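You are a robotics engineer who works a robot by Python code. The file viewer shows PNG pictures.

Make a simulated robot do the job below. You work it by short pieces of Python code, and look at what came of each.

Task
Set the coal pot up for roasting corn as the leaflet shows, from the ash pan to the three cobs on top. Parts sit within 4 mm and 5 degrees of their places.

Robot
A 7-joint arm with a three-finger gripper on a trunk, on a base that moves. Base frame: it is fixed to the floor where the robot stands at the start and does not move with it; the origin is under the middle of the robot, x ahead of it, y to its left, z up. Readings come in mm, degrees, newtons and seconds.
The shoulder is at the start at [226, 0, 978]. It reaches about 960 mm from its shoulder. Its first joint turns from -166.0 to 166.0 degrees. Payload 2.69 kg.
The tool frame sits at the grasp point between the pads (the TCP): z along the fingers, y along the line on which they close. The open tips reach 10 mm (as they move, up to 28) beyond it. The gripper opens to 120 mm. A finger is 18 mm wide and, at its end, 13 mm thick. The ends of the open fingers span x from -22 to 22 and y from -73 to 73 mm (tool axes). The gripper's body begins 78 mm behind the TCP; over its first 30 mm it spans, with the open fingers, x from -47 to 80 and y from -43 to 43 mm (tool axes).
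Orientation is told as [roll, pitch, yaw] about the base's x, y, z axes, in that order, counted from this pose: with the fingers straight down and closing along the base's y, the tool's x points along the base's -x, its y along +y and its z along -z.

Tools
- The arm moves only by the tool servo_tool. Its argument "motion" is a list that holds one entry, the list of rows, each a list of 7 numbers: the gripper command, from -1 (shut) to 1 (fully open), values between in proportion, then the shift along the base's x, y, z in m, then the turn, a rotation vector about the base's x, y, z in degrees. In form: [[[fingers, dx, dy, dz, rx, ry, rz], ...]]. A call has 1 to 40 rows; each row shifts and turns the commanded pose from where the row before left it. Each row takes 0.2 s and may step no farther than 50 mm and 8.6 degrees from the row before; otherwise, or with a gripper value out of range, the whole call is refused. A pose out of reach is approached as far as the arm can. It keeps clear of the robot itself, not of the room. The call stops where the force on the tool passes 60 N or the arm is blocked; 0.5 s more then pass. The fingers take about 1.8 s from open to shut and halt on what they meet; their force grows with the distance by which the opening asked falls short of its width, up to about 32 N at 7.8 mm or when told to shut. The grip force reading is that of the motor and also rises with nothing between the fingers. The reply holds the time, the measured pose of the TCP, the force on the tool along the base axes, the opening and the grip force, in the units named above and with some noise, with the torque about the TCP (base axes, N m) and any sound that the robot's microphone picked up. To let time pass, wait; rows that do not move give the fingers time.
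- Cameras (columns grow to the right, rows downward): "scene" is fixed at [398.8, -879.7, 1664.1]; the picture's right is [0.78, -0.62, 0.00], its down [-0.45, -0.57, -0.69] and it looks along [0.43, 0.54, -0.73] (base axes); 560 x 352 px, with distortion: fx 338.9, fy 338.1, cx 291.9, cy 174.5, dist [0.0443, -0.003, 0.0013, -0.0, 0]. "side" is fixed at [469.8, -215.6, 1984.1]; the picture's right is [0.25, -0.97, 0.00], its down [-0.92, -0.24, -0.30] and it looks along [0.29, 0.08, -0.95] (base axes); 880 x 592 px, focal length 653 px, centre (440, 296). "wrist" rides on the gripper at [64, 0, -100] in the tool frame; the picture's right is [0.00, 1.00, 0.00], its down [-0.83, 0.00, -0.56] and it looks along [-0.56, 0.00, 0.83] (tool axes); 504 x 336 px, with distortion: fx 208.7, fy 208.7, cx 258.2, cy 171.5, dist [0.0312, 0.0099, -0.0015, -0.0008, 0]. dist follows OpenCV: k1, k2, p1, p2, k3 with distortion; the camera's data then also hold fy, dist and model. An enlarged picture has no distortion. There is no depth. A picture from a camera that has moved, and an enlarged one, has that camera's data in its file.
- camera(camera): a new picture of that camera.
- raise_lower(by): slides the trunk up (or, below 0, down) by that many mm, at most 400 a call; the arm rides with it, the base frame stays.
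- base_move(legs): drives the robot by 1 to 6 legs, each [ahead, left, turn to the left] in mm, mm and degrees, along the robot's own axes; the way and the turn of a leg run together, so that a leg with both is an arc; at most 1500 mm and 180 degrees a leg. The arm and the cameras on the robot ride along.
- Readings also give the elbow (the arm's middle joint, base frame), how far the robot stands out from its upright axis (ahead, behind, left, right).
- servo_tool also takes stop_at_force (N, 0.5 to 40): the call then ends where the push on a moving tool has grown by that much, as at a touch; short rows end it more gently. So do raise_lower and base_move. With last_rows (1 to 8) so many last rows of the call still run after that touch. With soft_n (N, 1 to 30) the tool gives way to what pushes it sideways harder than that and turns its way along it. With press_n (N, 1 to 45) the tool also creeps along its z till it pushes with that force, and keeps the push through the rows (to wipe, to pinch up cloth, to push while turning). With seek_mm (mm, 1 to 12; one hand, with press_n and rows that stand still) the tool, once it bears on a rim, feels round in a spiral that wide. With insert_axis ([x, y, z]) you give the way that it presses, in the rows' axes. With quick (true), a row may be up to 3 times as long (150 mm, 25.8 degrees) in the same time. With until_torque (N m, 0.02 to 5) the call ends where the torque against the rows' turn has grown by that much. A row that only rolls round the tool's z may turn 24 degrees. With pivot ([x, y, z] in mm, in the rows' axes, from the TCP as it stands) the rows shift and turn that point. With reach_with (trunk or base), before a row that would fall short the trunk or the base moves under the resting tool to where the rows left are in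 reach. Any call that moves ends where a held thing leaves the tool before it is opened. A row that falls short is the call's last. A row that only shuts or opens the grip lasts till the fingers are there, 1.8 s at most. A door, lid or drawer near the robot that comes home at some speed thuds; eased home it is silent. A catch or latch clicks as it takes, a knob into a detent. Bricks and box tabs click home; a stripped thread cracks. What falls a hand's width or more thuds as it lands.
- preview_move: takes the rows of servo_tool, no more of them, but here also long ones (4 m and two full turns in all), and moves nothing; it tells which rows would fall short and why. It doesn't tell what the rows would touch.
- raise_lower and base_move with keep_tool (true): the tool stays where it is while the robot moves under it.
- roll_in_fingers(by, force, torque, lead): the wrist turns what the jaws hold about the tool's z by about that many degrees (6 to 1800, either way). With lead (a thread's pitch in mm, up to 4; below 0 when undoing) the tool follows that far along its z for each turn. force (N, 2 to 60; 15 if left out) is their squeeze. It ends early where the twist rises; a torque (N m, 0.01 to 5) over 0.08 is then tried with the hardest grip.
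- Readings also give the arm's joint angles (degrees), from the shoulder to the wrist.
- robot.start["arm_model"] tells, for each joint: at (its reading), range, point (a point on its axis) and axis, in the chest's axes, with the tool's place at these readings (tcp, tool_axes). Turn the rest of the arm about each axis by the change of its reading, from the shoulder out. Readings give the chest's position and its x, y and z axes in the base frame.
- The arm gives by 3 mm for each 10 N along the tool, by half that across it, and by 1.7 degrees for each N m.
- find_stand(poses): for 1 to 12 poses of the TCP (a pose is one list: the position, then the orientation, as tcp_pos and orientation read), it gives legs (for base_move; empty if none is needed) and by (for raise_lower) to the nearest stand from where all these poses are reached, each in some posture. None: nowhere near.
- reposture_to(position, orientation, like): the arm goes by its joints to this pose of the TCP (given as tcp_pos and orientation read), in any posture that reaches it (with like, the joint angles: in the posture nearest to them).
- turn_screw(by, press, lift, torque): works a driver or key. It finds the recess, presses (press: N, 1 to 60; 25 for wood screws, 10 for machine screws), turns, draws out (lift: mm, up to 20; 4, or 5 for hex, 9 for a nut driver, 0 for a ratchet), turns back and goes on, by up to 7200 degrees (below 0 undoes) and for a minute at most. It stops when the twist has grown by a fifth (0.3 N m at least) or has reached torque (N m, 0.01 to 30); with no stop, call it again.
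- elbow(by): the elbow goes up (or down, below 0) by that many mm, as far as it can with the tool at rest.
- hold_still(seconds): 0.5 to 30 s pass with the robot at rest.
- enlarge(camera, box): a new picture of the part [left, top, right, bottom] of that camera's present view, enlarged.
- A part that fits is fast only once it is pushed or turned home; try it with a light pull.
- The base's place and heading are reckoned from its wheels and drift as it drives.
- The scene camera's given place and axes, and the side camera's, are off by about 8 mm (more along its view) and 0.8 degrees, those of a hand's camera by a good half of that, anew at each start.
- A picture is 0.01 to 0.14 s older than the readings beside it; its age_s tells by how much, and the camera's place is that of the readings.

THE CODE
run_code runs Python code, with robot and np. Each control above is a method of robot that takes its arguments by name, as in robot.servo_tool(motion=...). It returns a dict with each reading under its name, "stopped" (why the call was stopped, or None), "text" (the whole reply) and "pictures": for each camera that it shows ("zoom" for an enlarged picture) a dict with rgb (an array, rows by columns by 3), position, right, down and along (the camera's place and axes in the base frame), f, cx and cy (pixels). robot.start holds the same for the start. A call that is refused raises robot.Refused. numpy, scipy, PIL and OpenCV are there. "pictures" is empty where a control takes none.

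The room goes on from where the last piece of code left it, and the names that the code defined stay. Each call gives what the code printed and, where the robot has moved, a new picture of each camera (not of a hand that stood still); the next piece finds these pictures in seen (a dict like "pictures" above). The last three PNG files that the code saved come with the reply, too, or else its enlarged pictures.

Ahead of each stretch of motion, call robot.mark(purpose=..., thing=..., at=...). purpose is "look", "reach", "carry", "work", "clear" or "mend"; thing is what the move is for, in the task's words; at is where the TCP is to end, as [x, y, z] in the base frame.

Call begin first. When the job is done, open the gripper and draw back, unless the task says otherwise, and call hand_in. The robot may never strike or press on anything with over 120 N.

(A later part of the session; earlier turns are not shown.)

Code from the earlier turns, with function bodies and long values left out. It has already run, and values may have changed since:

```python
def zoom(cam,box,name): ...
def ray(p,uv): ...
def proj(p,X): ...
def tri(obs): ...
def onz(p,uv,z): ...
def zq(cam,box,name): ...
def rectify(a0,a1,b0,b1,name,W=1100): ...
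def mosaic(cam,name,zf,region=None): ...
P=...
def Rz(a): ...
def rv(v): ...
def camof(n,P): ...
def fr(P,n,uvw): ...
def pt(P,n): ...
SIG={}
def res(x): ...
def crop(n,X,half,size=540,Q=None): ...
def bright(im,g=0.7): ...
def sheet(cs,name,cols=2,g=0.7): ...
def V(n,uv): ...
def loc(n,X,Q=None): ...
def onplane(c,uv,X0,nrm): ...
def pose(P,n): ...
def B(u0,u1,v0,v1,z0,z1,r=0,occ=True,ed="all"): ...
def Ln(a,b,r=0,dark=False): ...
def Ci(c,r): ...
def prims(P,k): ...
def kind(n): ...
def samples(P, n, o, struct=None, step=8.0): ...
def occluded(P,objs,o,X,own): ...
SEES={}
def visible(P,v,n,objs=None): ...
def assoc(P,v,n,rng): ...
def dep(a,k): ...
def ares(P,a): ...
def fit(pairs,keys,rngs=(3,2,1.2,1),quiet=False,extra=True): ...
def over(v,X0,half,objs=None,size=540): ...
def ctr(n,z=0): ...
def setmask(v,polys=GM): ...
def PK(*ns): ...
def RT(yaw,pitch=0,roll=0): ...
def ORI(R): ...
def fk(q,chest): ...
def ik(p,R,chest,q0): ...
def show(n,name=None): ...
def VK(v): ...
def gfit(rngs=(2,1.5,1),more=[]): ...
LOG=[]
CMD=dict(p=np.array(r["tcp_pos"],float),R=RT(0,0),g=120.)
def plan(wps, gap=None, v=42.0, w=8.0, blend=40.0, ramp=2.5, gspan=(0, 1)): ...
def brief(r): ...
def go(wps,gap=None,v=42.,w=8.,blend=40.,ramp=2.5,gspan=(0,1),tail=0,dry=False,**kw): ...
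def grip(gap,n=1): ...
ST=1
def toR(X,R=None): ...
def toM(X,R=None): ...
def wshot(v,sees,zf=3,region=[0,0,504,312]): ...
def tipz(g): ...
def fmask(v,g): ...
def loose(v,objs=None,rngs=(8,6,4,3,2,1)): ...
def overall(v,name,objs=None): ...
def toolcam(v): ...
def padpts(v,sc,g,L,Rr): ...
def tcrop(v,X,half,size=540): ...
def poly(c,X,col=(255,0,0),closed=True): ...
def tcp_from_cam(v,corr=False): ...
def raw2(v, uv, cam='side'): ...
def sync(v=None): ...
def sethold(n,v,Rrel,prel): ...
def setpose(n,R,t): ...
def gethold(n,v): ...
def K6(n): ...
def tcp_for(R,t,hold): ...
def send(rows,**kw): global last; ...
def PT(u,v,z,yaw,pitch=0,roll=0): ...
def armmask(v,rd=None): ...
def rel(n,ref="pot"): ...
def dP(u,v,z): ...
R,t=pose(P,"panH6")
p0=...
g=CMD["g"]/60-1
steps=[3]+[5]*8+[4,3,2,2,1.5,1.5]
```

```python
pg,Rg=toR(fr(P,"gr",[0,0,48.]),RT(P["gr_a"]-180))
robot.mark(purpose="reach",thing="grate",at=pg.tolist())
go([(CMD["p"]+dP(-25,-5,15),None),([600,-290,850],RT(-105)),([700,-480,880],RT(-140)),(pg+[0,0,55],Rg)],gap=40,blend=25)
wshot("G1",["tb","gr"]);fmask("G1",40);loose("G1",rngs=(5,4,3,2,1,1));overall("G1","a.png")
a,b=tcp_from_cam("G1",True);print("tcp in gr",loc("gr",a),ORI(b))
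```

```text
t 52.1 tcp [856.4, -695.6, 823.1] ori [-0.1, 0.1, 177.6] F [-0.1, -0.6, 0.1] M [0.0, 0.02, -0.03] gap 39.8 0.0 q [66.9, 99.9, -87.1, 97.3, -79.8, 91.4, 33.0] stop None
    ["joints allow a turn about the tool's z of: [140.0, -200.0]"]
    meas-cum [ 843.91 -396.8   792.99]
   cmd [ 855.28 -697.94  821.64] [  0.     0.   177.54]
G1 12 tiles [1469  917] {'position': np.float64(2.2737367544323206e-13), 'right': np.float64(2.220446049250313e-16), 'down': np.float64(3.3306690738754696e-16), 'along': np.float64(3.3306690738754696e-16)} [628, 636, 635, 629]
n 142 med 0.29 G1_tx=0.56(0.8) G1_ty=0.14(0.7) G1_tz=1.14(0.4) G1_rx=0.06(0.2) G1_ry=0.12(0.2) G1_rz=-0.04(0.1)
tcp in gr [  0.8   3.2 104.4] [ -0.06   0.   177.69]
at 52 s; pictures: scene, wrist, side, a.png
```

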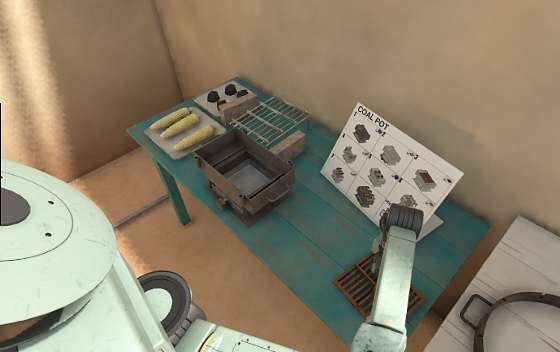

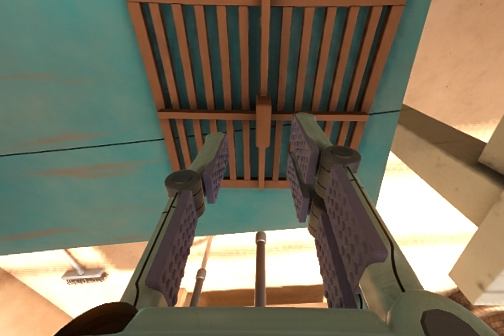

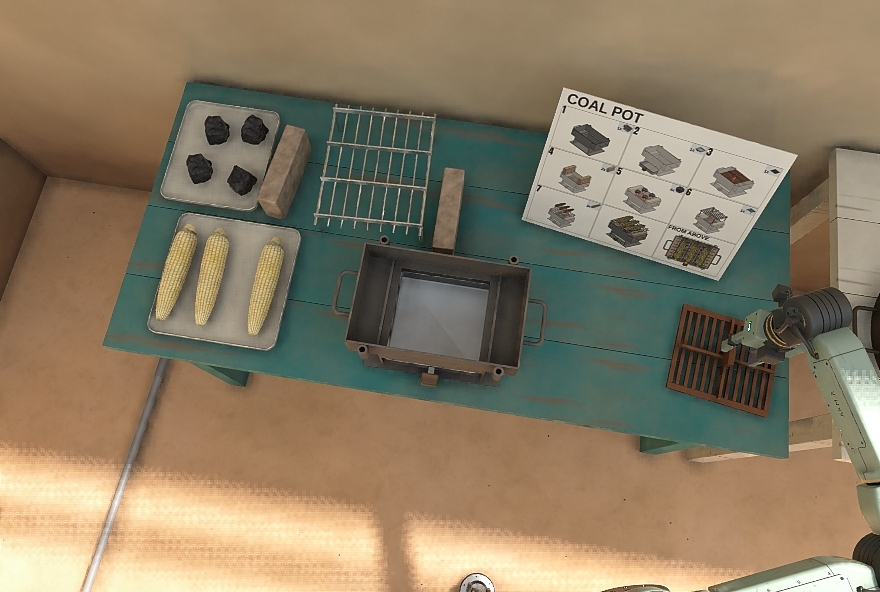

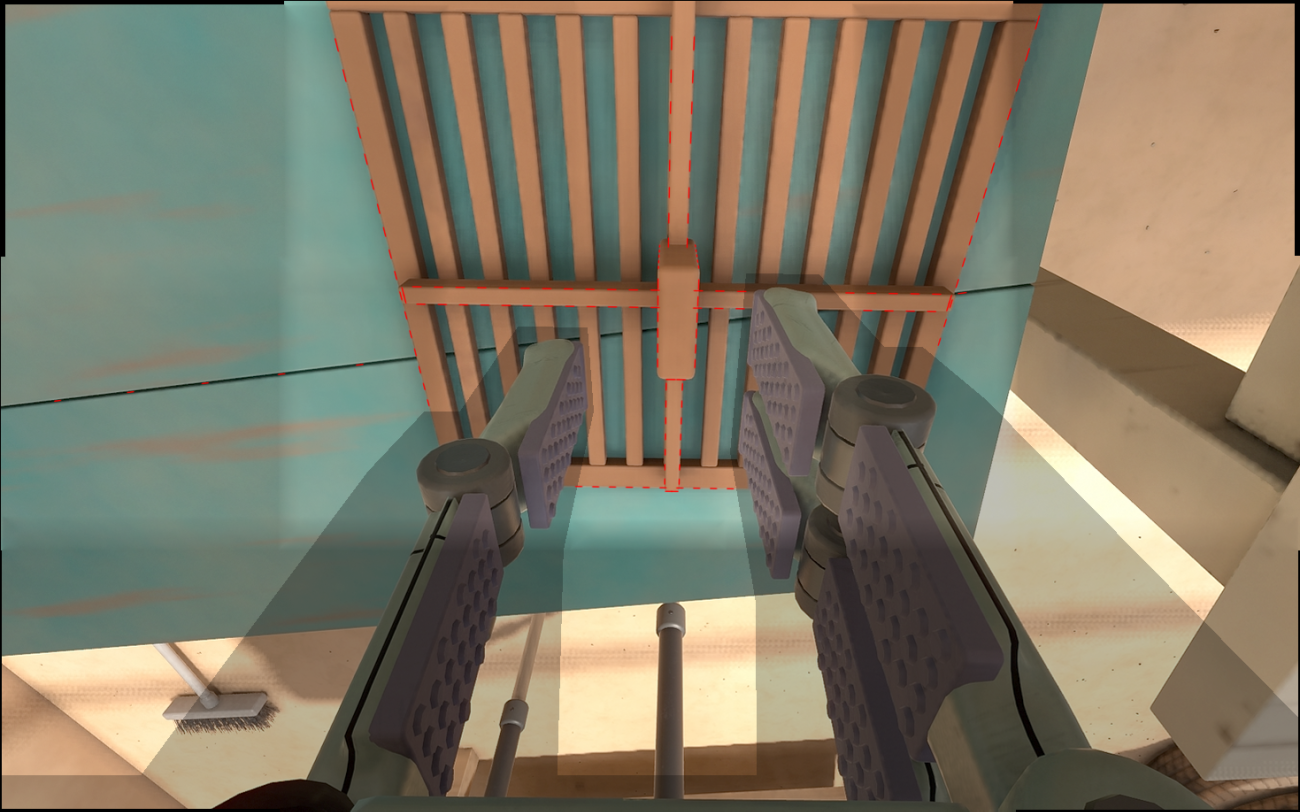

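```python
def quick(v,sees,g,region=[126,40,378,208],zf=2):
    wshot(v,sees,zf=zf,region=region);fmask(v,g)
def score(v,n,rng=2.):
    a=assoc(P,v,n,rng);ok=visible(P,v,n)[-1].sum()
    if a is None or ok==0: return 0.
    return float((np.abs(ares(P,a))<1.2).sum()/ok)
sync("G1");go([(pg+[0,0,.5],Rg)],gap=30,v=20)
quick("G2",["tb","gr"],30,[0,0,504,336],1);loose("G2",rngs=(3,2,1,1));sc=score("G2","gr");a,b=tcp_from_cam("G2",True);d=loc("gr",a);print(sc,"tcp in gr",d,ORI(b))
if sc>.6 and np.abs(d[:2]).max()<3:
    grip(0)
    if 7<last["finger_gap"]<15:
        Rt=RT(180);hold=(Rt.T,Rt.T@-np.array([d[0],0,d[2]]))
        tg=tcp_for(Rz(P["pot_a"]),fr(P,"pot",[0,0,170]),hold)
        robot.mark(purpose="carry",thing="grate",at=(tg[0]-[0,0,81]).tolist())
        go([(CMD["p"]+[0,0,70],None),([825,-540,955],RT(-180)),(tg[0]+[0,-15,16],tg[1]),tg],v=38,blend=30,tail=1)
        wshot("G3",["tb","pot","grH"]);fmask("G3",12);sethold("grH","G3",*hold);overall("G3","a.png")
        mosaic("side","S8",4,[330,230,550,378]);SEES["S8"]=["pot","grH"];armmask("S8");overall("S8","b.png")
```

```text
t 53.7 tcp [853.4, -699.9, 764.9] ori [-0.2, 0.1, 177.3] F [0.0, 0.0, -0.1] M [-0.03, -0.02, 0.02] gap 31.5 0.4 q [67.3, 96.0, -91.9, 98.7, -84.3, 87.1, 33.7] stop None
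    ["joints allow a turn about the tool's z of: [140.0, -200.0]"]
    meas-cum [ 841.83 -397.89  790.68]
   cmd [ 855.28 -697.94  767.14] [  0.     0.   177.54]
G2 1 tiles [498 328] {'position': np.float64(0.0), 'right': np.float64(0.0), 'down': np.float64(0.0), 'along': np.float64(0.0)} [211]
n 119 med 0.25 G2_tx=0.60(1.2) G2_ty=0.36(0.8) G2_tz=-0.04(0.6) G2_rx=0.06(0.3) G2_ry=0.02(0.5) G2_rz=0.10(0.2)
0.9482758620689655 tcp in gr [-1.  -0.5 47.4] [ -0.06  -0.05 177.22]
t 54.7 tcp [853.4, -699.6, 764.8] ori [-0.2, 0.1, 177.4] F [0.6, 0.8, 0.7] M [0.01, -0.01, 0.06] gap 12.1 31.6 q [67.3, 96.0, -91.9, 98.7, -84.3, 87.1, 33.7] stop None
    ['mean force: [0.09, 0.24, 0.15]', "joints allow a turn about the tool's z of: [140.0, -200.0]"]
    meas-cum [ 841.83 -397.59  790.58]
t 59.9 tcp [778.4, -139.8, 934.4] ori [0.1, -0.3, -174.9] F [0.6, -0.8, -11.9] M [-0.01, -0.04, 0.01] gap 12.1 32.0 q [-3.0, 112.6, -88.8, 76.2, -68.1, 96.4, 75.5] stop None
    ["joints allow a turn about the tool's z of: [100.0, -250.0]"]
    meas-cum [ 843.98 -397.32  791.28]
   cmd [ 778.13 -138.41  936.04] [   0.      0.   -174.44]
G3 12 tiles [1469  917] {'position': np.float64(2.2737367544323206e-13), 'right': np.float64(3.3306690738754696e-16), 'down': np.float64(2.220446049250313e-16), 'along': np.float64(1.1102230246251565e-16)} [628, 636, 635, 629]
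S8 1 tiles [879 591] {'position': np.float64(0.0), 'right': np.float64(0.0), 'down': np.float64(0.0), 'along': np.float64(0.0)} [2614]
at 60 s; pictures: scene, wrist, side, a.png, b.png
```

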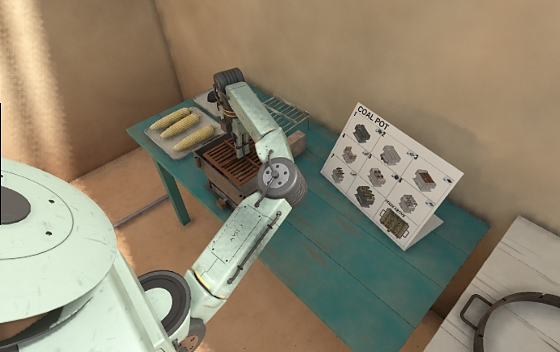

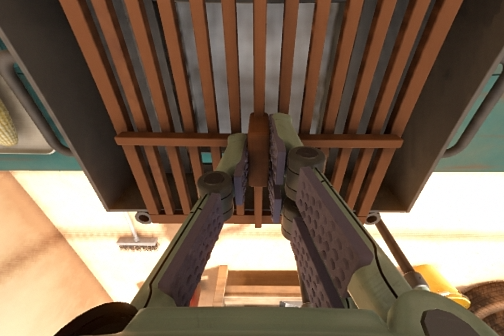

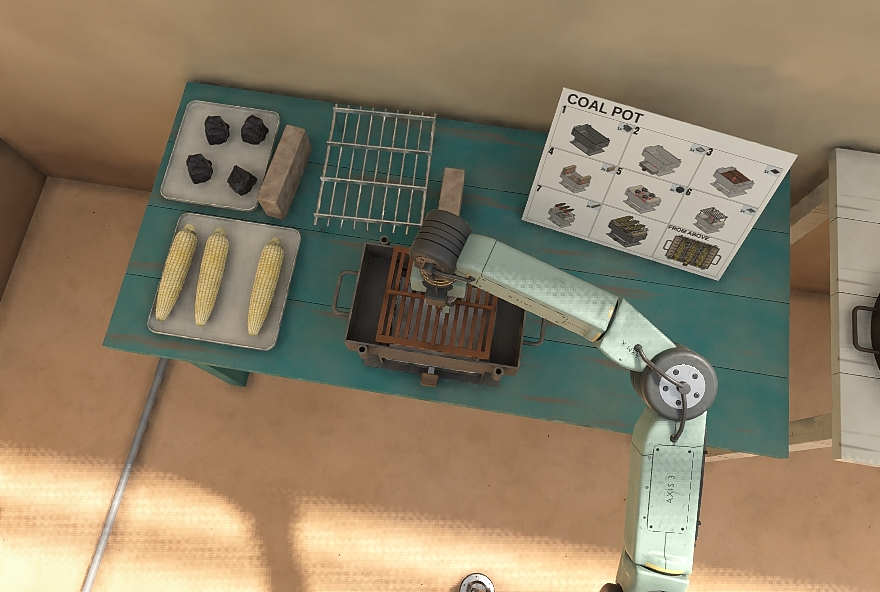

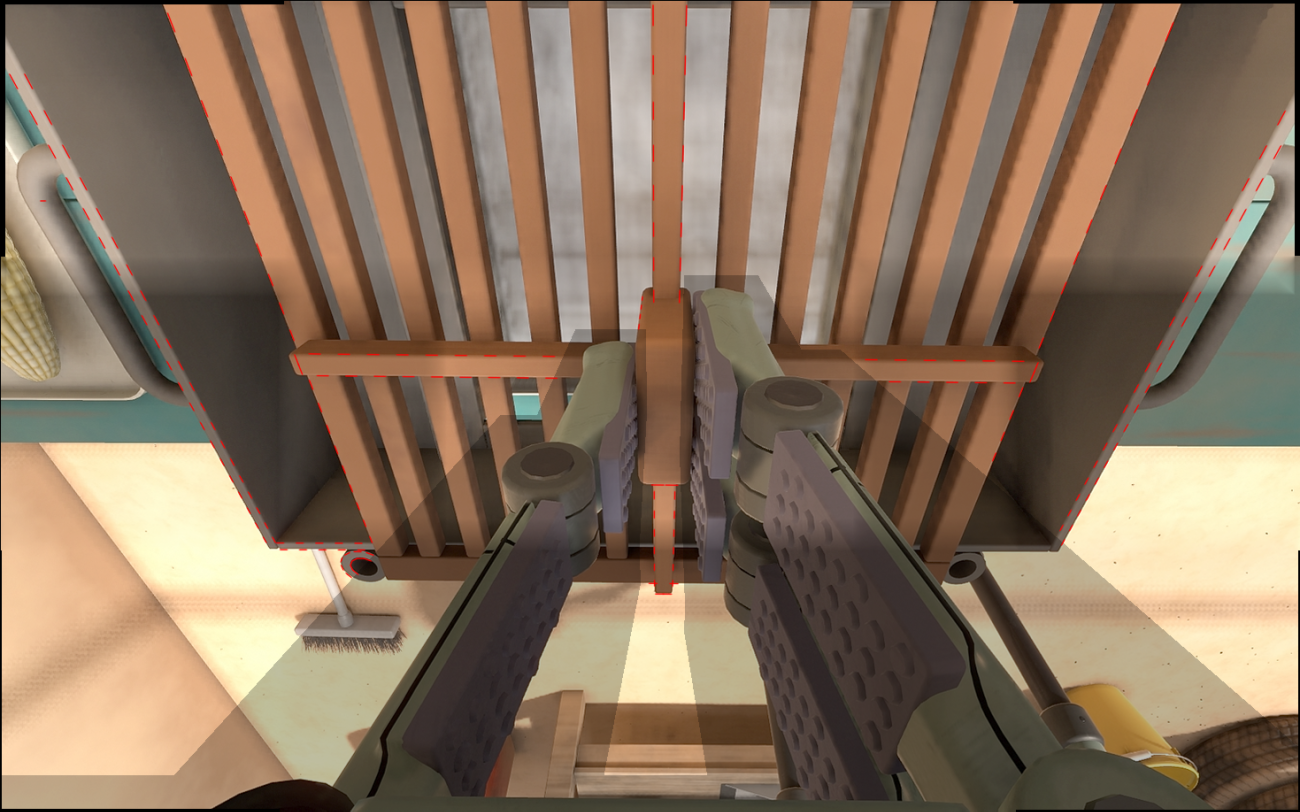

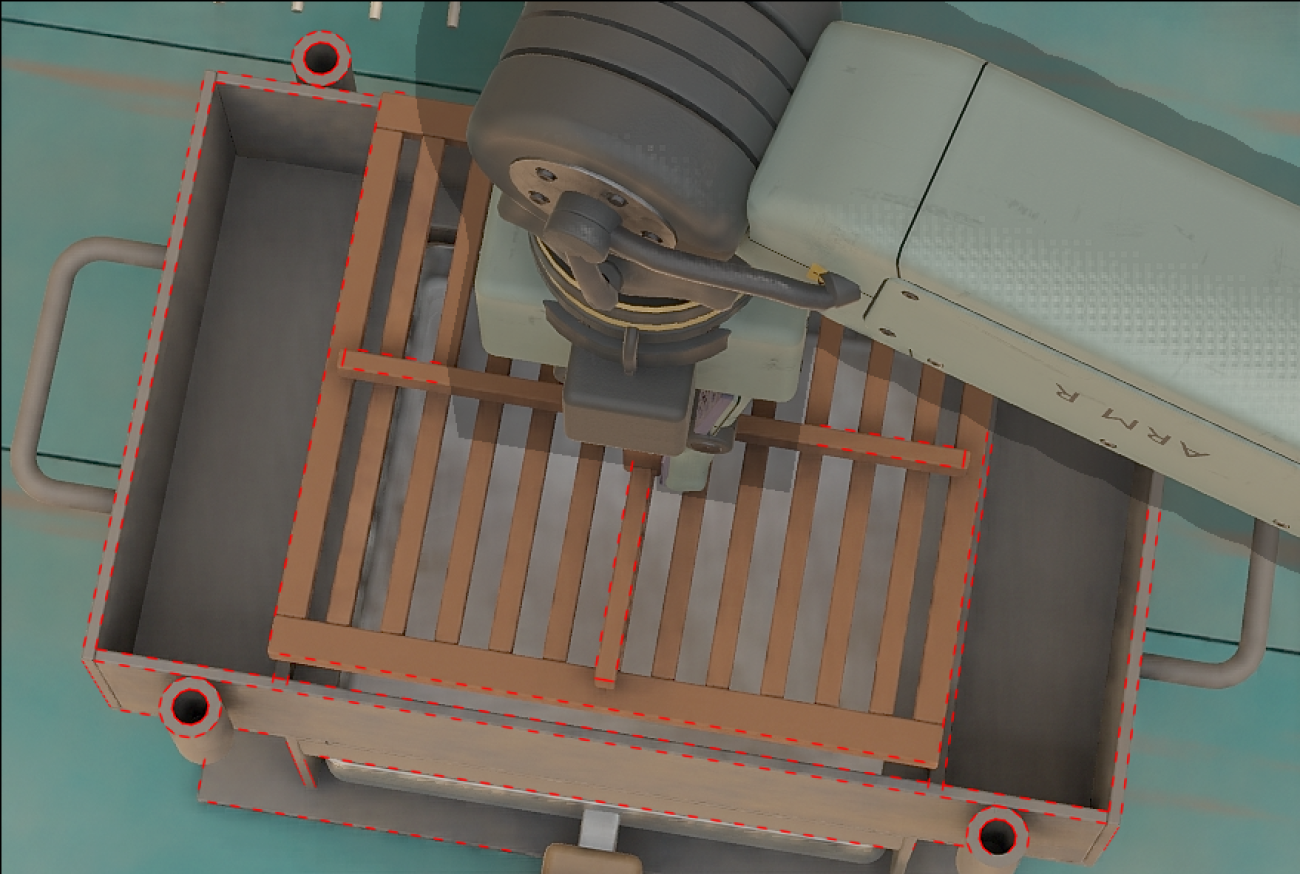

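```python
def jointfit(v,n,others=[],refs=["pot"],rngs=(3,2,1.5,1,1)):
    ks=VK(v)
    for k in ks: SIG[k]=(0,2. if "_t" in k else .3)
    fit([(v,r_) for r_ in refs]+[(w,n) for w in [v]+others],ks+K6(n),rngs=rngs);VK(v);rel(n)
jointfit("G3","grH");jointfit("G3","grH",["S8"])
SEES["S8"]=["pot","grH","pan5"];fit([("S8","pan5"),("S7","pan5")],PK("pan5"),rngs=(2,1,1));rel("pan5")
```

```text
n 202 med 0.33 G3_tx=-0.42(0.9) G3_ty=0.00(1.1) G3_tz=-0.14(0.2) G3_rx=0.01(0.2) G3_ry=0.01(0.1) G3_rz=0.02(0.1) grH_x=781.81(0.7) grH_y=-136.79(0.6) grH_a=5.14(0.2) grH_dz=168.98(0.2) grH_p=-0.22(0.3) grH_q=0.24(0.3)
grH in pot [ -0.6  -1.  169. ] yaw -0.36 up-vector deg [0.24 0.22]
n 287 med 0.28 G3_tx=-0.52(0.5) G3_ty=0.01(0.4) G3_tz=-0.13(0.2) G3_rx=0.00(0.1) G3_ry=0.00(0.1) G3_rz=0.01(0.1) grH_x=781.73(0.2) grH_y=-136.79(0.2) grH_a=5.15(0.1) grH_dz=168.99(0.2) grH_p=-0.22(0.1) grH_q=0.25(0.3)
grH in pot [ -0.7  -0.9 169. ] yaw -0.35 up-vector deg [0.25 0.22]
n 25 med 0.02 pan5_x=781.85(3.0) pan5_y=-135.33(29.9) pan5_a=-174.36(0.4)
pan5 in pot [-0.4  0.5  3.8] yaw -179.86 up-vector deg [0. 0.]
at 60 s; pictures: none, as the robot has not moved
```

```python
def delta_for(n,R,t):
    # TCP target (in CMD terms) that brings held object n to pose R,t (model frame)
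    R1,t1=pose(P,n);dR=R@R1.T;a,b=toM(CMD["p"],CMD["R"]);return toR(t+dR@(a-t1),dR@b)
def moved(n,p0,R0_):
    R1,t1=pose(P,n);a0,b0=toM(p0,R0_);a,b=toM(CMD["p"],CMD["R"]);dR=b@b0.T;setpose(n,dR@R1,a+dR@(t1-a0))
a,b=delta_for("grH",Rz(P["pot_a"]),fr(P,"pot",[0,0,108]));c0=dict(CMD)
go([(a+[0,0,54],b),(a,b)],v=6,blend=3,ramp=1,stop_at_force=6);moved("grH",c0["p"],c0["R"])
wshot("G4",["tb","pot","grH"],zf=2);fmask("G4",12);mosaic("side","S9",4,[330,230,550,378]);SEES["S9"]=["pot","grH"];armmask("S9")
jointfit("G4","grH",["S9"]);overall("G4","a.png")
```

```text
t 63.0 tcp [777.4, -142.0, 873.6] ori [-0.4, 0.1, -174.3] F [-0.5, -0.1, -11.6] M [-0.05, 0.03, 0.0] gap 12.1 32.4 q [-1.5, 108.5, -91.8, 81.5, -71.5, 90.7, 77.1] stop None
    ["joints allow a turn about the tool's z of: [100.0, -250.0]"]
    meas-cum [ 842.58 -400.33  791.47]
   cmd [ 778.52 -137.6   875.06] [  -0.22    0.25 -174.09]
G4 6 tiles [981 611] {'position': np.float64(1.1368683772161603e-13), 'right': np.float64(0.0), 'down': np.float64(1.1102230246251565e-16), 'along': np.float64(6.938893903907228e-18)} [422, 423, 422, 416]
S9 1 tiles [879 591] {'position': np.float64(0.0), 'right': np.float64(0.0), 'down': np.float64(0.0), 'along': np.float64(0.0)} [2614]
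n 215 med 0.26 G4_tx=0.49(0.7) G4_ty=-0.20(0.5) G4_tz=0.17(0.5) G4_rx=0.02(0.1) G4_ry=-0.02(0.2) G4_rz=0.05(0.1) grH_x=781.54(0.3) grH_y=-137.51(0.2) grH_a=5.62(0.1) grH_dz=107.67(0.4) grH_p=0.06(0.2) grH_q=0.04(0.4)
grH in pot [ -0.9  -1.6 107.7] yaw 0.12 up-vector deg [ 0.04 -0.06]
at 63 s; pictures: scene, wrist, side, a.png
```

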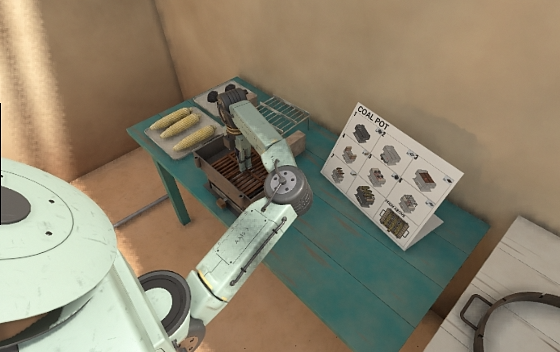

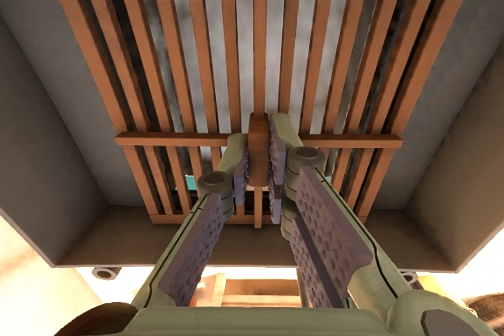

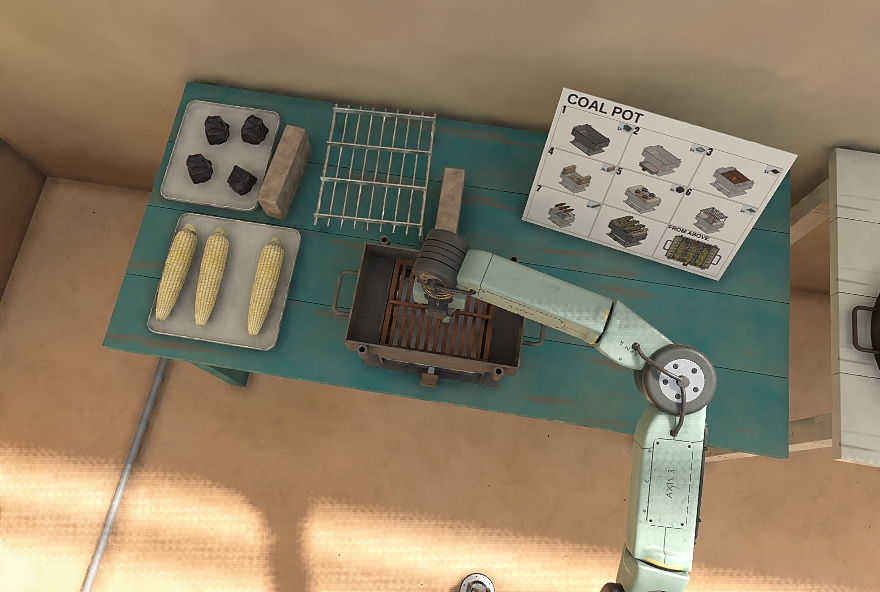

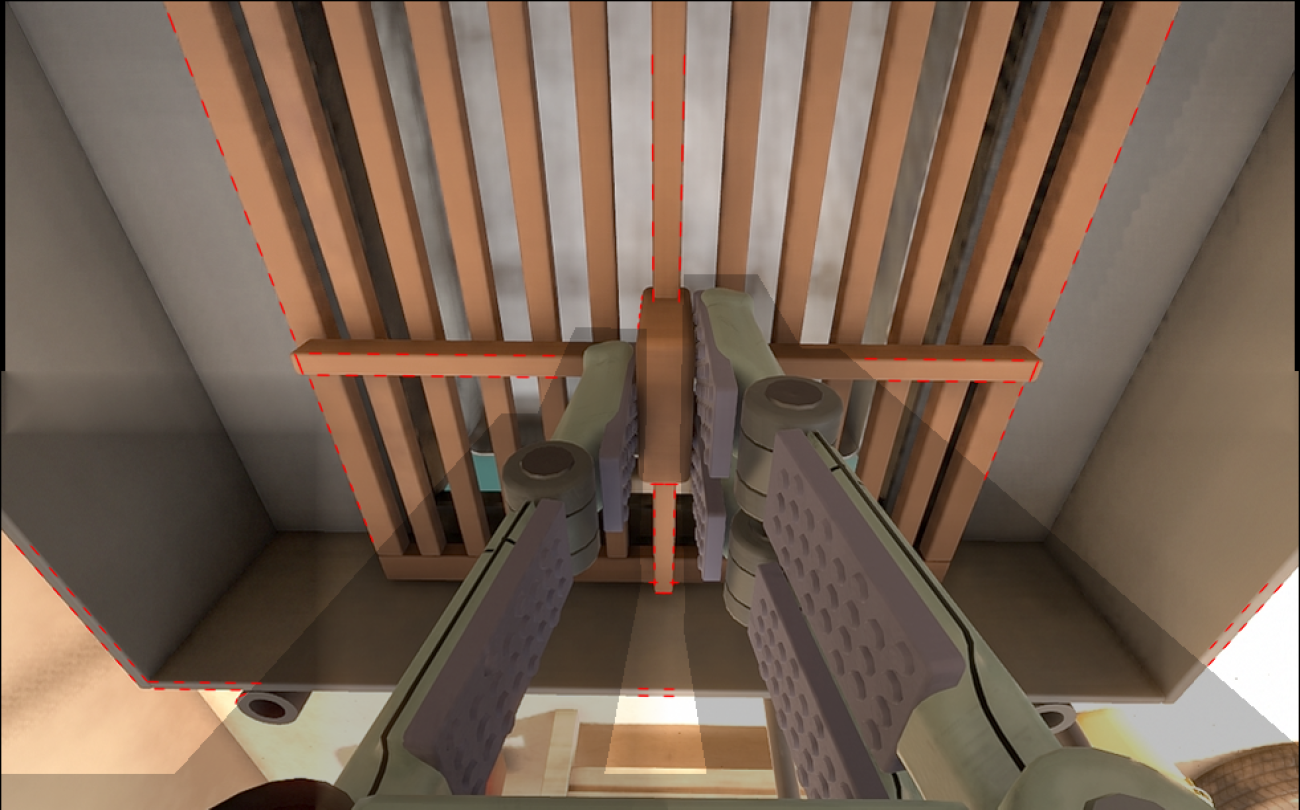

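```python
a,b=delta_for("grH",Rz(P["pot_a"]),fr(P,"pot",[0,0,86]));c0=dict(CMD);m0=np.array(last["tcp_pos"])
go([(a+[0,0,19],b),(a,b)],v=3,blend=1,ramp=1,stop_at_force=8,tail=2)
R,t=pose(P,"grH");setpose("grH",R,t+np.array(last["tcp_pos"])-m0)
wshot("G5",["tb","pot","grH"],zf=2);fmask("G5",12);mosaic("side","S10",4,[330,230,550,378]);SEES["S10"]=["pot","grH"];armmask("S10")
jointfit("G5","grH",["S10"]);overall("S10","a.png")
```

```text
t 65.4 tcp [778.5, -138.5, 854.9] ori [-0.3, 0.1, -174.3] F [3.0, 0.0, -6.5] M [-0.09, 0.06, 0.02] gap 12.1 32.0 q [-1.8, 107.1, -93.1, 81.9, -72.6, 89.2, 77.5] stop None
    ['mean force: [2.18, 0.34, -5.84]', "joints allow a turn about the tool's z of: [100.0, -250.0]"]
    meas-cum [ 842.94 -398.59  794.44]
   cmd [ 779.27 -135.84  853.39] [  -0.16    0.29 -174.2 ]
G5 6 tiles [981 611] {'position': np.float64(2.842170943040401e-14), 'right': np.float64(1.3877787807814457e-17), 'down': np.float64(1.1102230246251565e-16), 'along': np.float64(0.0)} [422, 423, 422, 416]
S10 1 tiles [879 591] {'position': np.float64(0.0), 'right': np.float64(0.0), 'down': np.float64(0.0), 'along': np.float64(0.0)} [2614]
n 246 med 0.24 G5_tx=0.11(0.5) G5_ty=-0.07(0.5) G5_tz=0.90(0.2) G5_rx=-0.02(0.1) G5_ry=-0.05(0.1) G5_rz=0.05(0.1) grH_x=782.09(0.3) grH_y=-134.86(0.2) grH_a=5.63(0.1) grH_dz=88.88(0.3) grH_p=-0.07(0.2) grH_q=-0.08(0.4)
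grH in pot [-0.1  0.9 88.9] yaw 0.13 up-vector deg [-0.08  0.07]
at 65 s; pictures: scene, wrist, side, a.png
```

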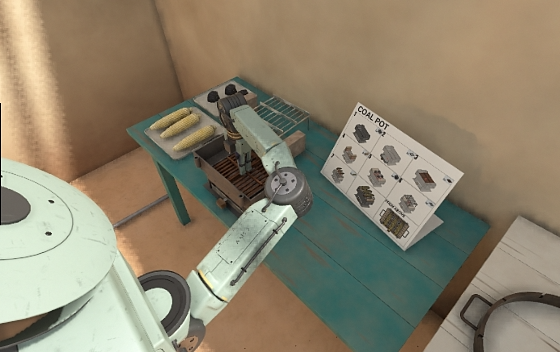

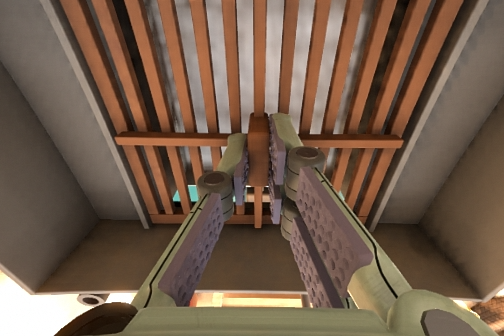

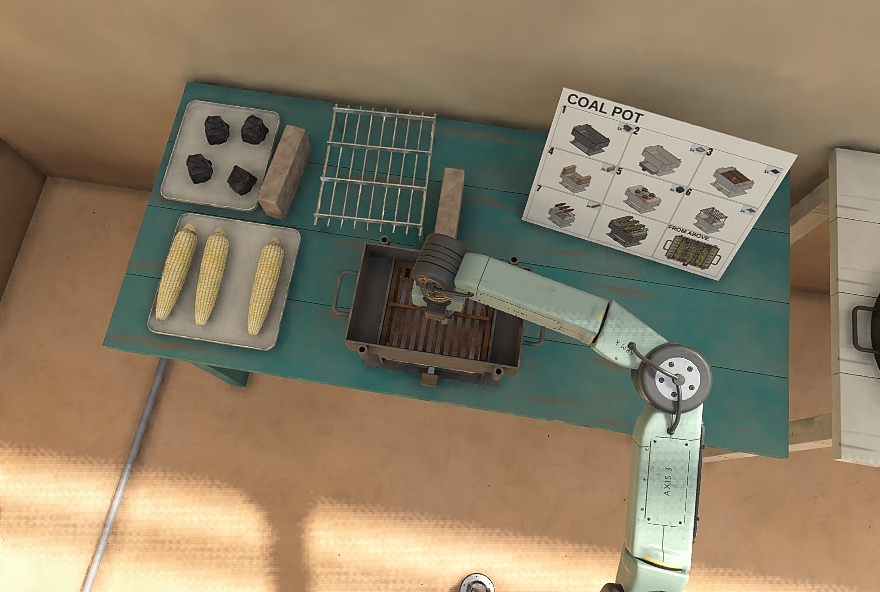

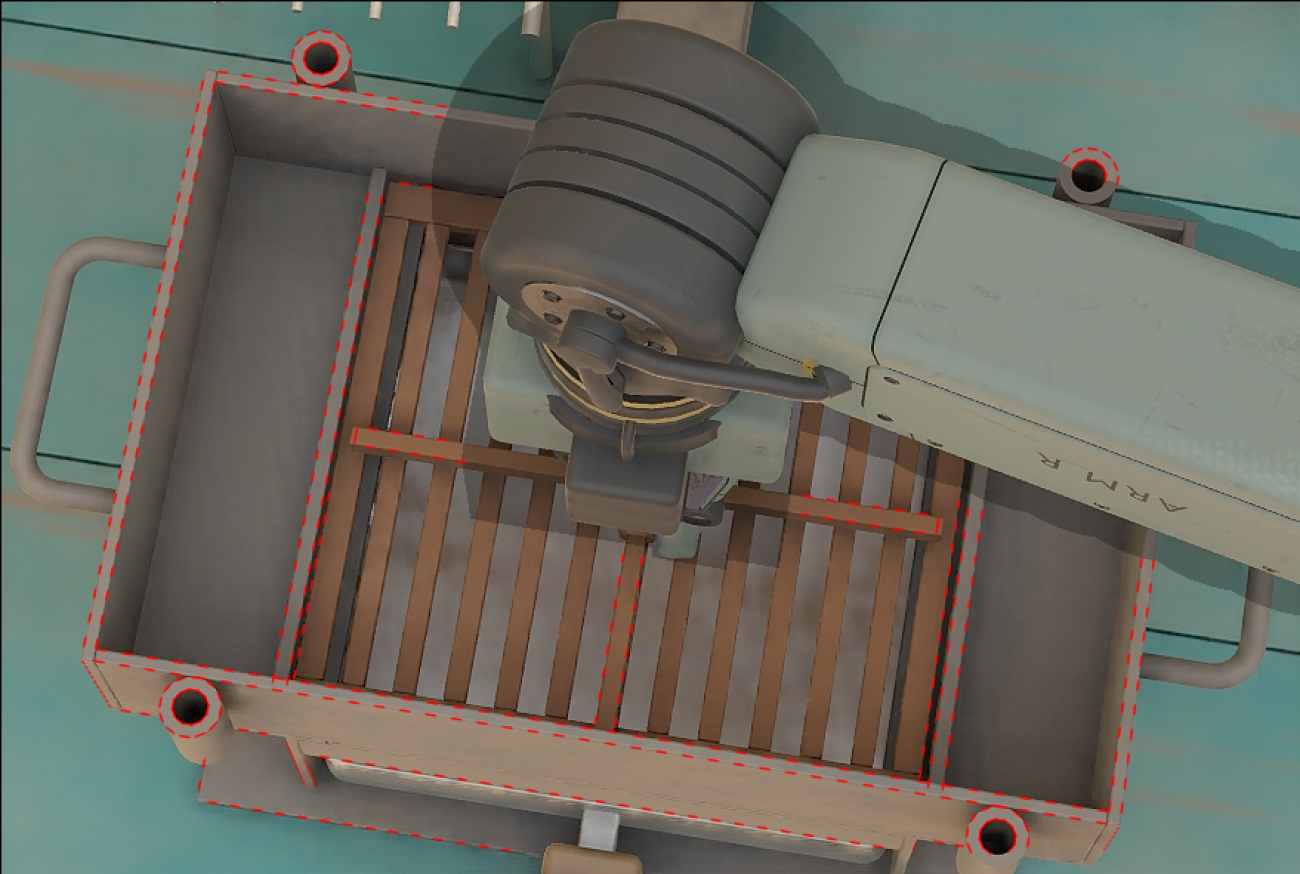

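```python
up=toR(fr(P,"pot",[0,0,235]))
robot.mark(purpose="clear",thing="grate",at=up.tolist())
grip(30);go([(up,RT(-176))],gap=66,v=30)
for k in("grH_p","grH_q"): P[k]=0.
COAL=[tri([V("S0",a),V("W0",b)]) for a,b in[((223,165),(822,432)),((157,147),(898,434)),((243,86),(816,489)),((184,87),(878,481))]];print(COAL)
COB=[(tri([V("S0",a),V("C0",b)]),tri([V("S0",c),V("C0",d)])) for a,b,c,d in[((241,408),(120,243),(277,258),(248,177)),((157,393),(80,205),(190,241),(202,139)),((94,385),(54,179),(143,237),(176,121))]]
for c in COB: print(c)
sheet([crop("S0",c[0],45,360) for c in COAL]+[crop("W0",c[0],45,360) for c in COAL]+[crop("C0",c[0],45,360) for c in COAL],"a.png",4,g=.5)
```

```text
t 67.2 tcp [778.4, -138.4, 854.9] ori [-0.3, 0.2, -174.3] F [-0.8, -1.1, 1.2] M [-0.05, 0.01, -0.07] gap 30.0 0.1 q [-1.9, 107.1, -93.2, 81.8, -72.7, 89.2, 77.4] stop None
    ['mean force: [-0.13, 0.07, -1.48]', "joints allow a turn about the tool's z of: [100.0, -250.0]"]
    meas-cum [ 842.84 -398.49  794.44]
t 68.6 tcp [778.2, -140.1, 951.6] ori [0.0, -0.1, -176.1] F [1.1, -0.7, -0.3] M [0.03, -0.02, 0.04] gap 65.5 0.1 q [-3.4, 113.9, -88.5, 74.5, -67.0, 97.6, 75.8] stop None
    ["joints allow a turn about the tool's z of: [100.0, -250.0]"]
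    meas-cum [ 842.79 -397.72  790.88]
   cmd [ 779.12 -138.31  953.64] [   0.    0. -176.]
[(array([978.4, 348.2, 737.5]), [0.3, 0.3]), (array([981.3, 444.7, 737. ]), [0.4, 0.4]), (array([1099.8,  362.3,  736.5]), [0.9, 0.9]), (array([1076.6,  441. ,  738.6]), [0.5, 0.5])]
((array([664.3, 208.3, 749.6]), [0.6, 0.6]), (array([869.7, 234.8, 736.7]), [0.1, 0.1]))
((array([656.4, 316.1, 748.4]), [0.2, 0.2]), (array([861.6, 351.6, 740.3]), [0.5, 0.5]))
((array([649.7, 396.8, 745.4]), [3.1, 3.1]), (array([850.7, 411.2, 744.1]), [0.2, 0.2]))
at 69 s; pictures: scene, wrist, side, a.png
```

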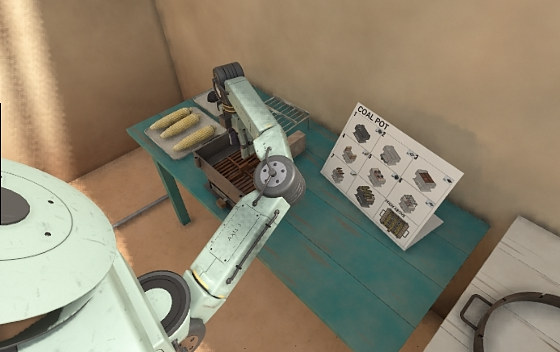

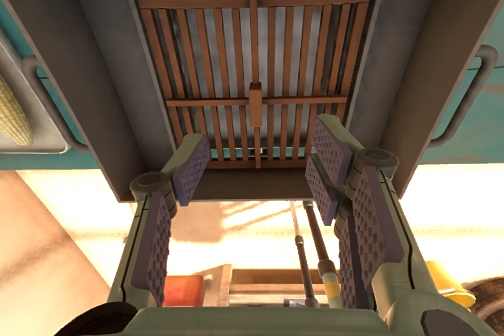

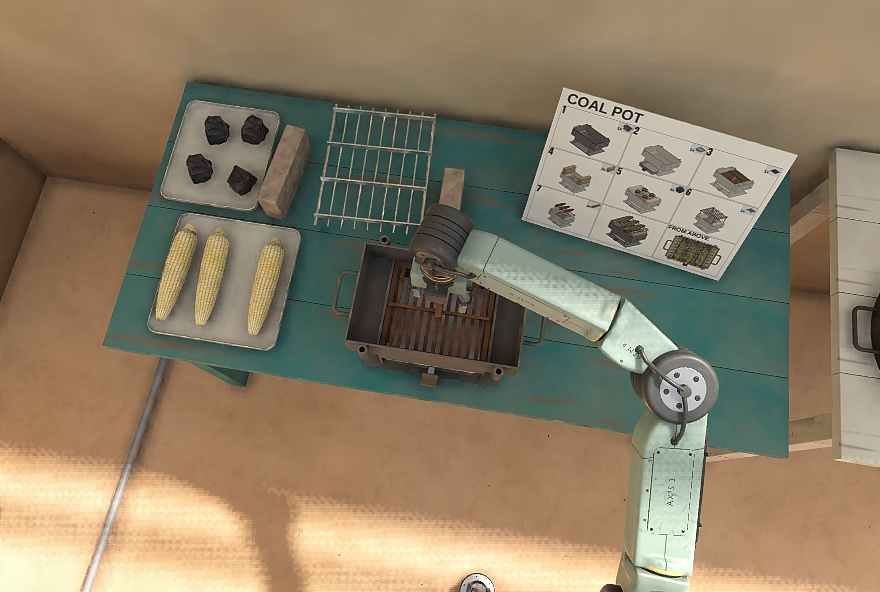

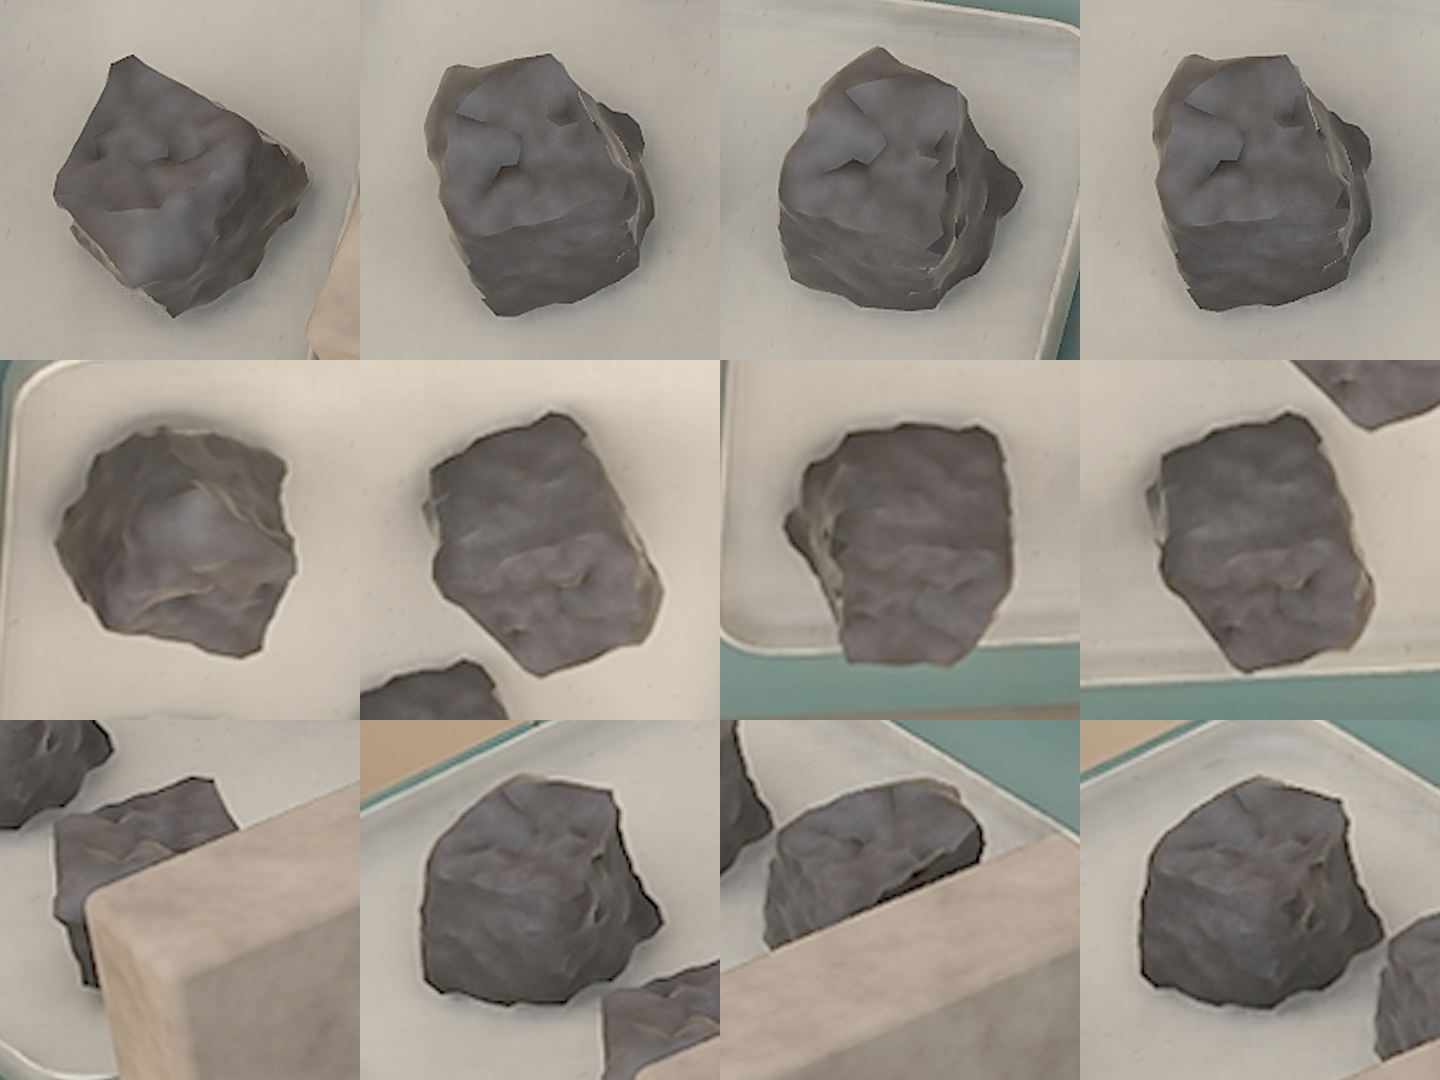

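```python
print(onz(camof("S0",P),raw2("S0",(165,358)),0),onz(camof("S0",P),raw2("S0",(88,590)),0))
wshot("G6",["tb","pot","grH"]);fmask("G6",66)
robot.mark(purpose="reach",thing="brick",at=[1007,255,800])
r=robot.base_move(legs=[[128,668,0]]);brief(r);print(r["robot x, y, heading"]);last=r;LOG.append({k:v for k,v in r.items() if k!="pictures"})
ST=2
for k,s in zip(PK("st2"),(8,8,.8)): SIG[k]=(0,s);P[k]=0.
wshot("B0",["tb","pot","brL","gl"],zf=4,region=[0,0,380,260]);fmask("B0",66);overall("B0","a.png")
```

```text
[645.  703.6   0. ] [-26.1 665.2   0. ]
G6 12 tiles [1469  917] {'position': np.float64(0.0), 'right': np.float64(2.220446049250313e-16), 'down': np.float64(1.1102230246251565e-16), 'along': np.float64(1.1102230246251565e-16)} [628, 636, 635, 629]
t 74.2 tcp [911.7, 516.9, 953.1] ori [0.1, 0.0, -176.7] F [0.0, -0.1, -0.5] M [0.05, 0.0, 0.05] gap 65.5 0.1 q [-3.4, 113.9, -88.5, 74.5, -67.1, 97.6, 75.8] stop None
[259.2, 126.7, -0.8]
B0 16 tiles [1483 1022] {'position': np.float64(2.2737367544323206e-13), 'right': np.float64(4.440892098500626e-16), 'down': np.float64(3.3306690738754696e-16), 'along': np.float64(1.1102230246251565e-16)} [836, 843, 845, 849]
at 74 s; pictures: scene, wrist, side, a.png
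```

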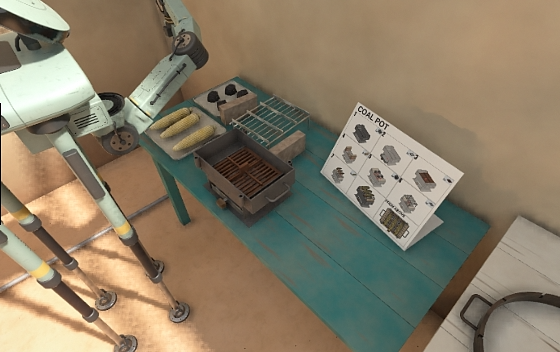

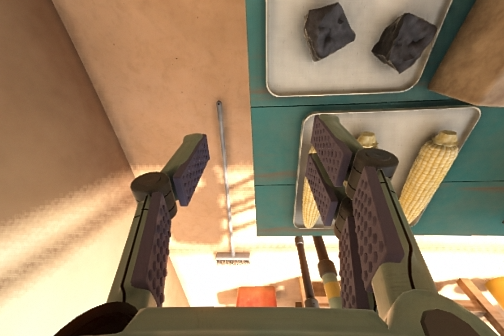

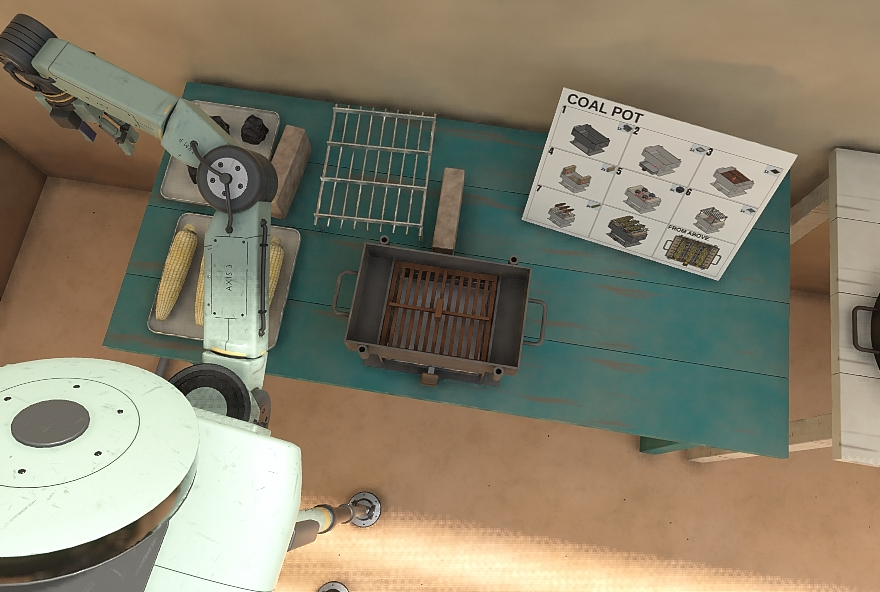

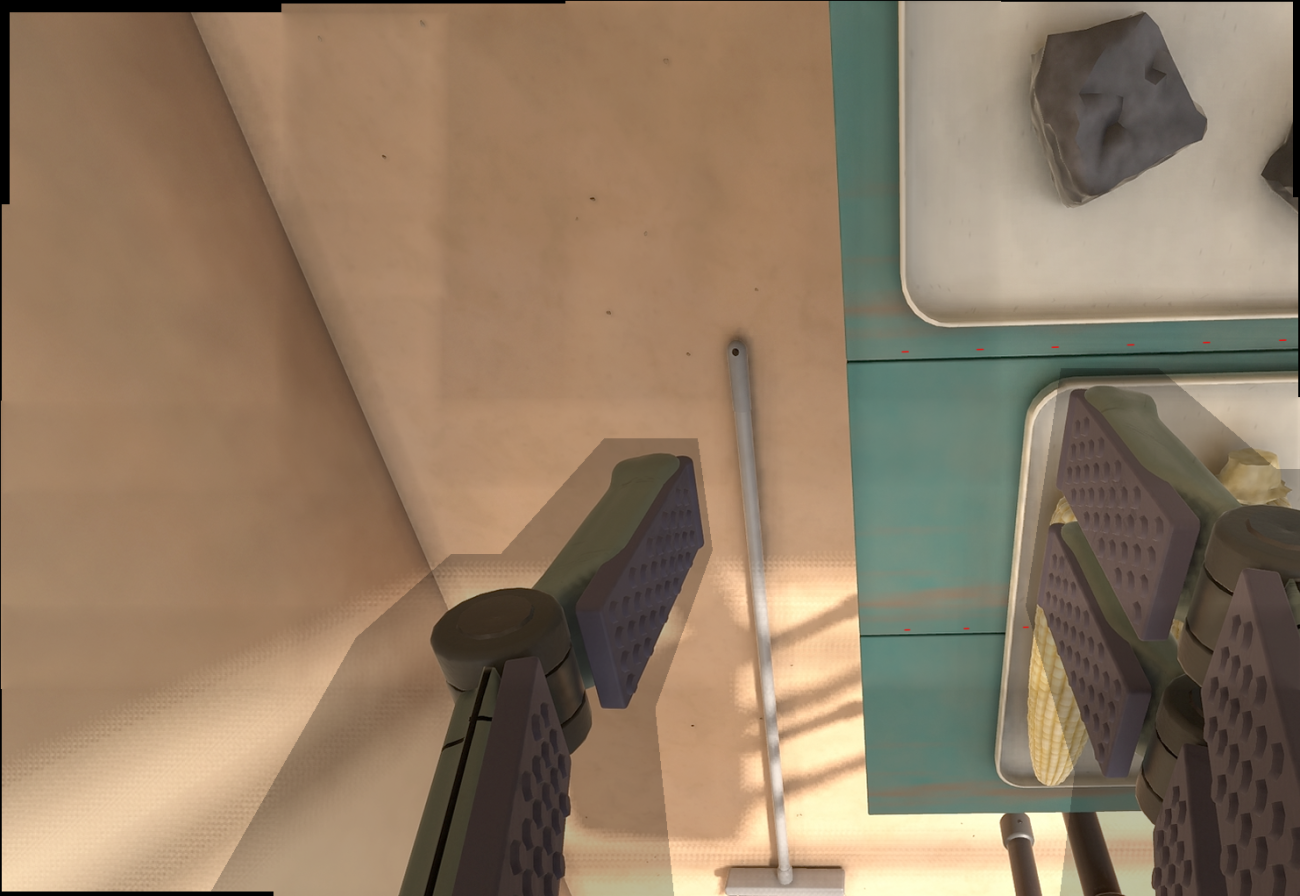

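```python
wshot("B0",["tb","brL"],zf=4,region=[240,0,504,240]);fmask("B0",66)
fit([("B0","tb"),("B0","brL")],PK("st2")+VK("B0"),rngs=(8,6,4,3,2,1));overall("B0","b.png")
sync()
pg,Rg=toR(fr(P,"brL",[0,0,97.]),RT(P["brL_a"]-180))
robot.mark(purpose="reach",thing="brick",at=pg.tolist())
go([(pg+[0,25,85],Rg),(pg+[0,0,50],Rg)],gap=66,blend=25)
wshot("B1",["tb","brL","gl","pot"]);fmask("B1",66)
fit([(v,n) for v in("B0","B1") for n in SEES[v]],PK("st2")+VK("B0")+VK("B1"),rngs=(5,4,3,2,1,1));overall("B1","a.png")
a,b=tcp_from_cam("B1",True);print("tcp in brL",loc("brL",a),ORI(b))
```

```text
B0 12 tiles [1033  943] {'position': np.float64(2.2737367544323206e-13), 'right': np.float64(3.3306690738754696e-16), 'down': np.float64(3.3306690738754696e-16), 'along': np.float64(1.1102230246251565e-16)} [846, 843, 836, 836]
n 32 med 0.21 st2_x=6.20(1.8) st2_y=1.42(1.8) st2_a=0.23(0.2) B0_tx=0.05(0.7) B0_ty=0.01(0.7) B0_tz=-0.03(0.7) B0_rx=0.01(0.1) B0_ry=0.01(0.1) B0_rz=0.01(0.1)
t 76.6 tcp [1003.6, 253.3, 863.7] ori [0.2, -0.2, 178.4] F [0.1, 0.4, 0.7] M [-0.02, 0.05, 0.02] gap 65.5 0.0 q [33.1, 107.2, -88.8, 92.7, -72.6, 90.6, 60.6] stop None
    ["joints allow a turn about the tool's z of: [110.0, -230.0]"]
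    meas-cum [977.4  260.08 790.44]
   cmd [1002.48  252.5   865.64] [  0.     0.   178.35]
B1 12 tiles [1469  917] {'position': np.float64(2.2737367544323206e-13), 'right': np.float64(3.3306690738754696e-16), 'down': np.float64(1.1102230246251565e-16), 'along': np.float64(1.1102230246251565e-16)} [628, 636, 635, 629]
n 259 med 0.33 st2_x=5.53(0.9) st2_y=1.76(0.8) st2_a=0.22(0.1) B0_tx=0.40(0.6) B0_ty=-0.07(0.7) B0_tz=-0.00(0.6) B0_rx=-0.01(0.1) B0_ry=-0.02(0.1) B0_rz=0.04(0.1) B1_tx=-0.35(0.6) B1_ty=0.09(0.7) B1_tz=0.91(0.3) B1_rx=-0.07(0.1) B1_ry=0.04(0.1) B1_rz=0.00(0.1)
tcp in brL [  0.9   2.3 145.7] [  0.24  -0.3  178.71]
at 77 s; pictures: scene, wrist, side, b.png, a.png
```

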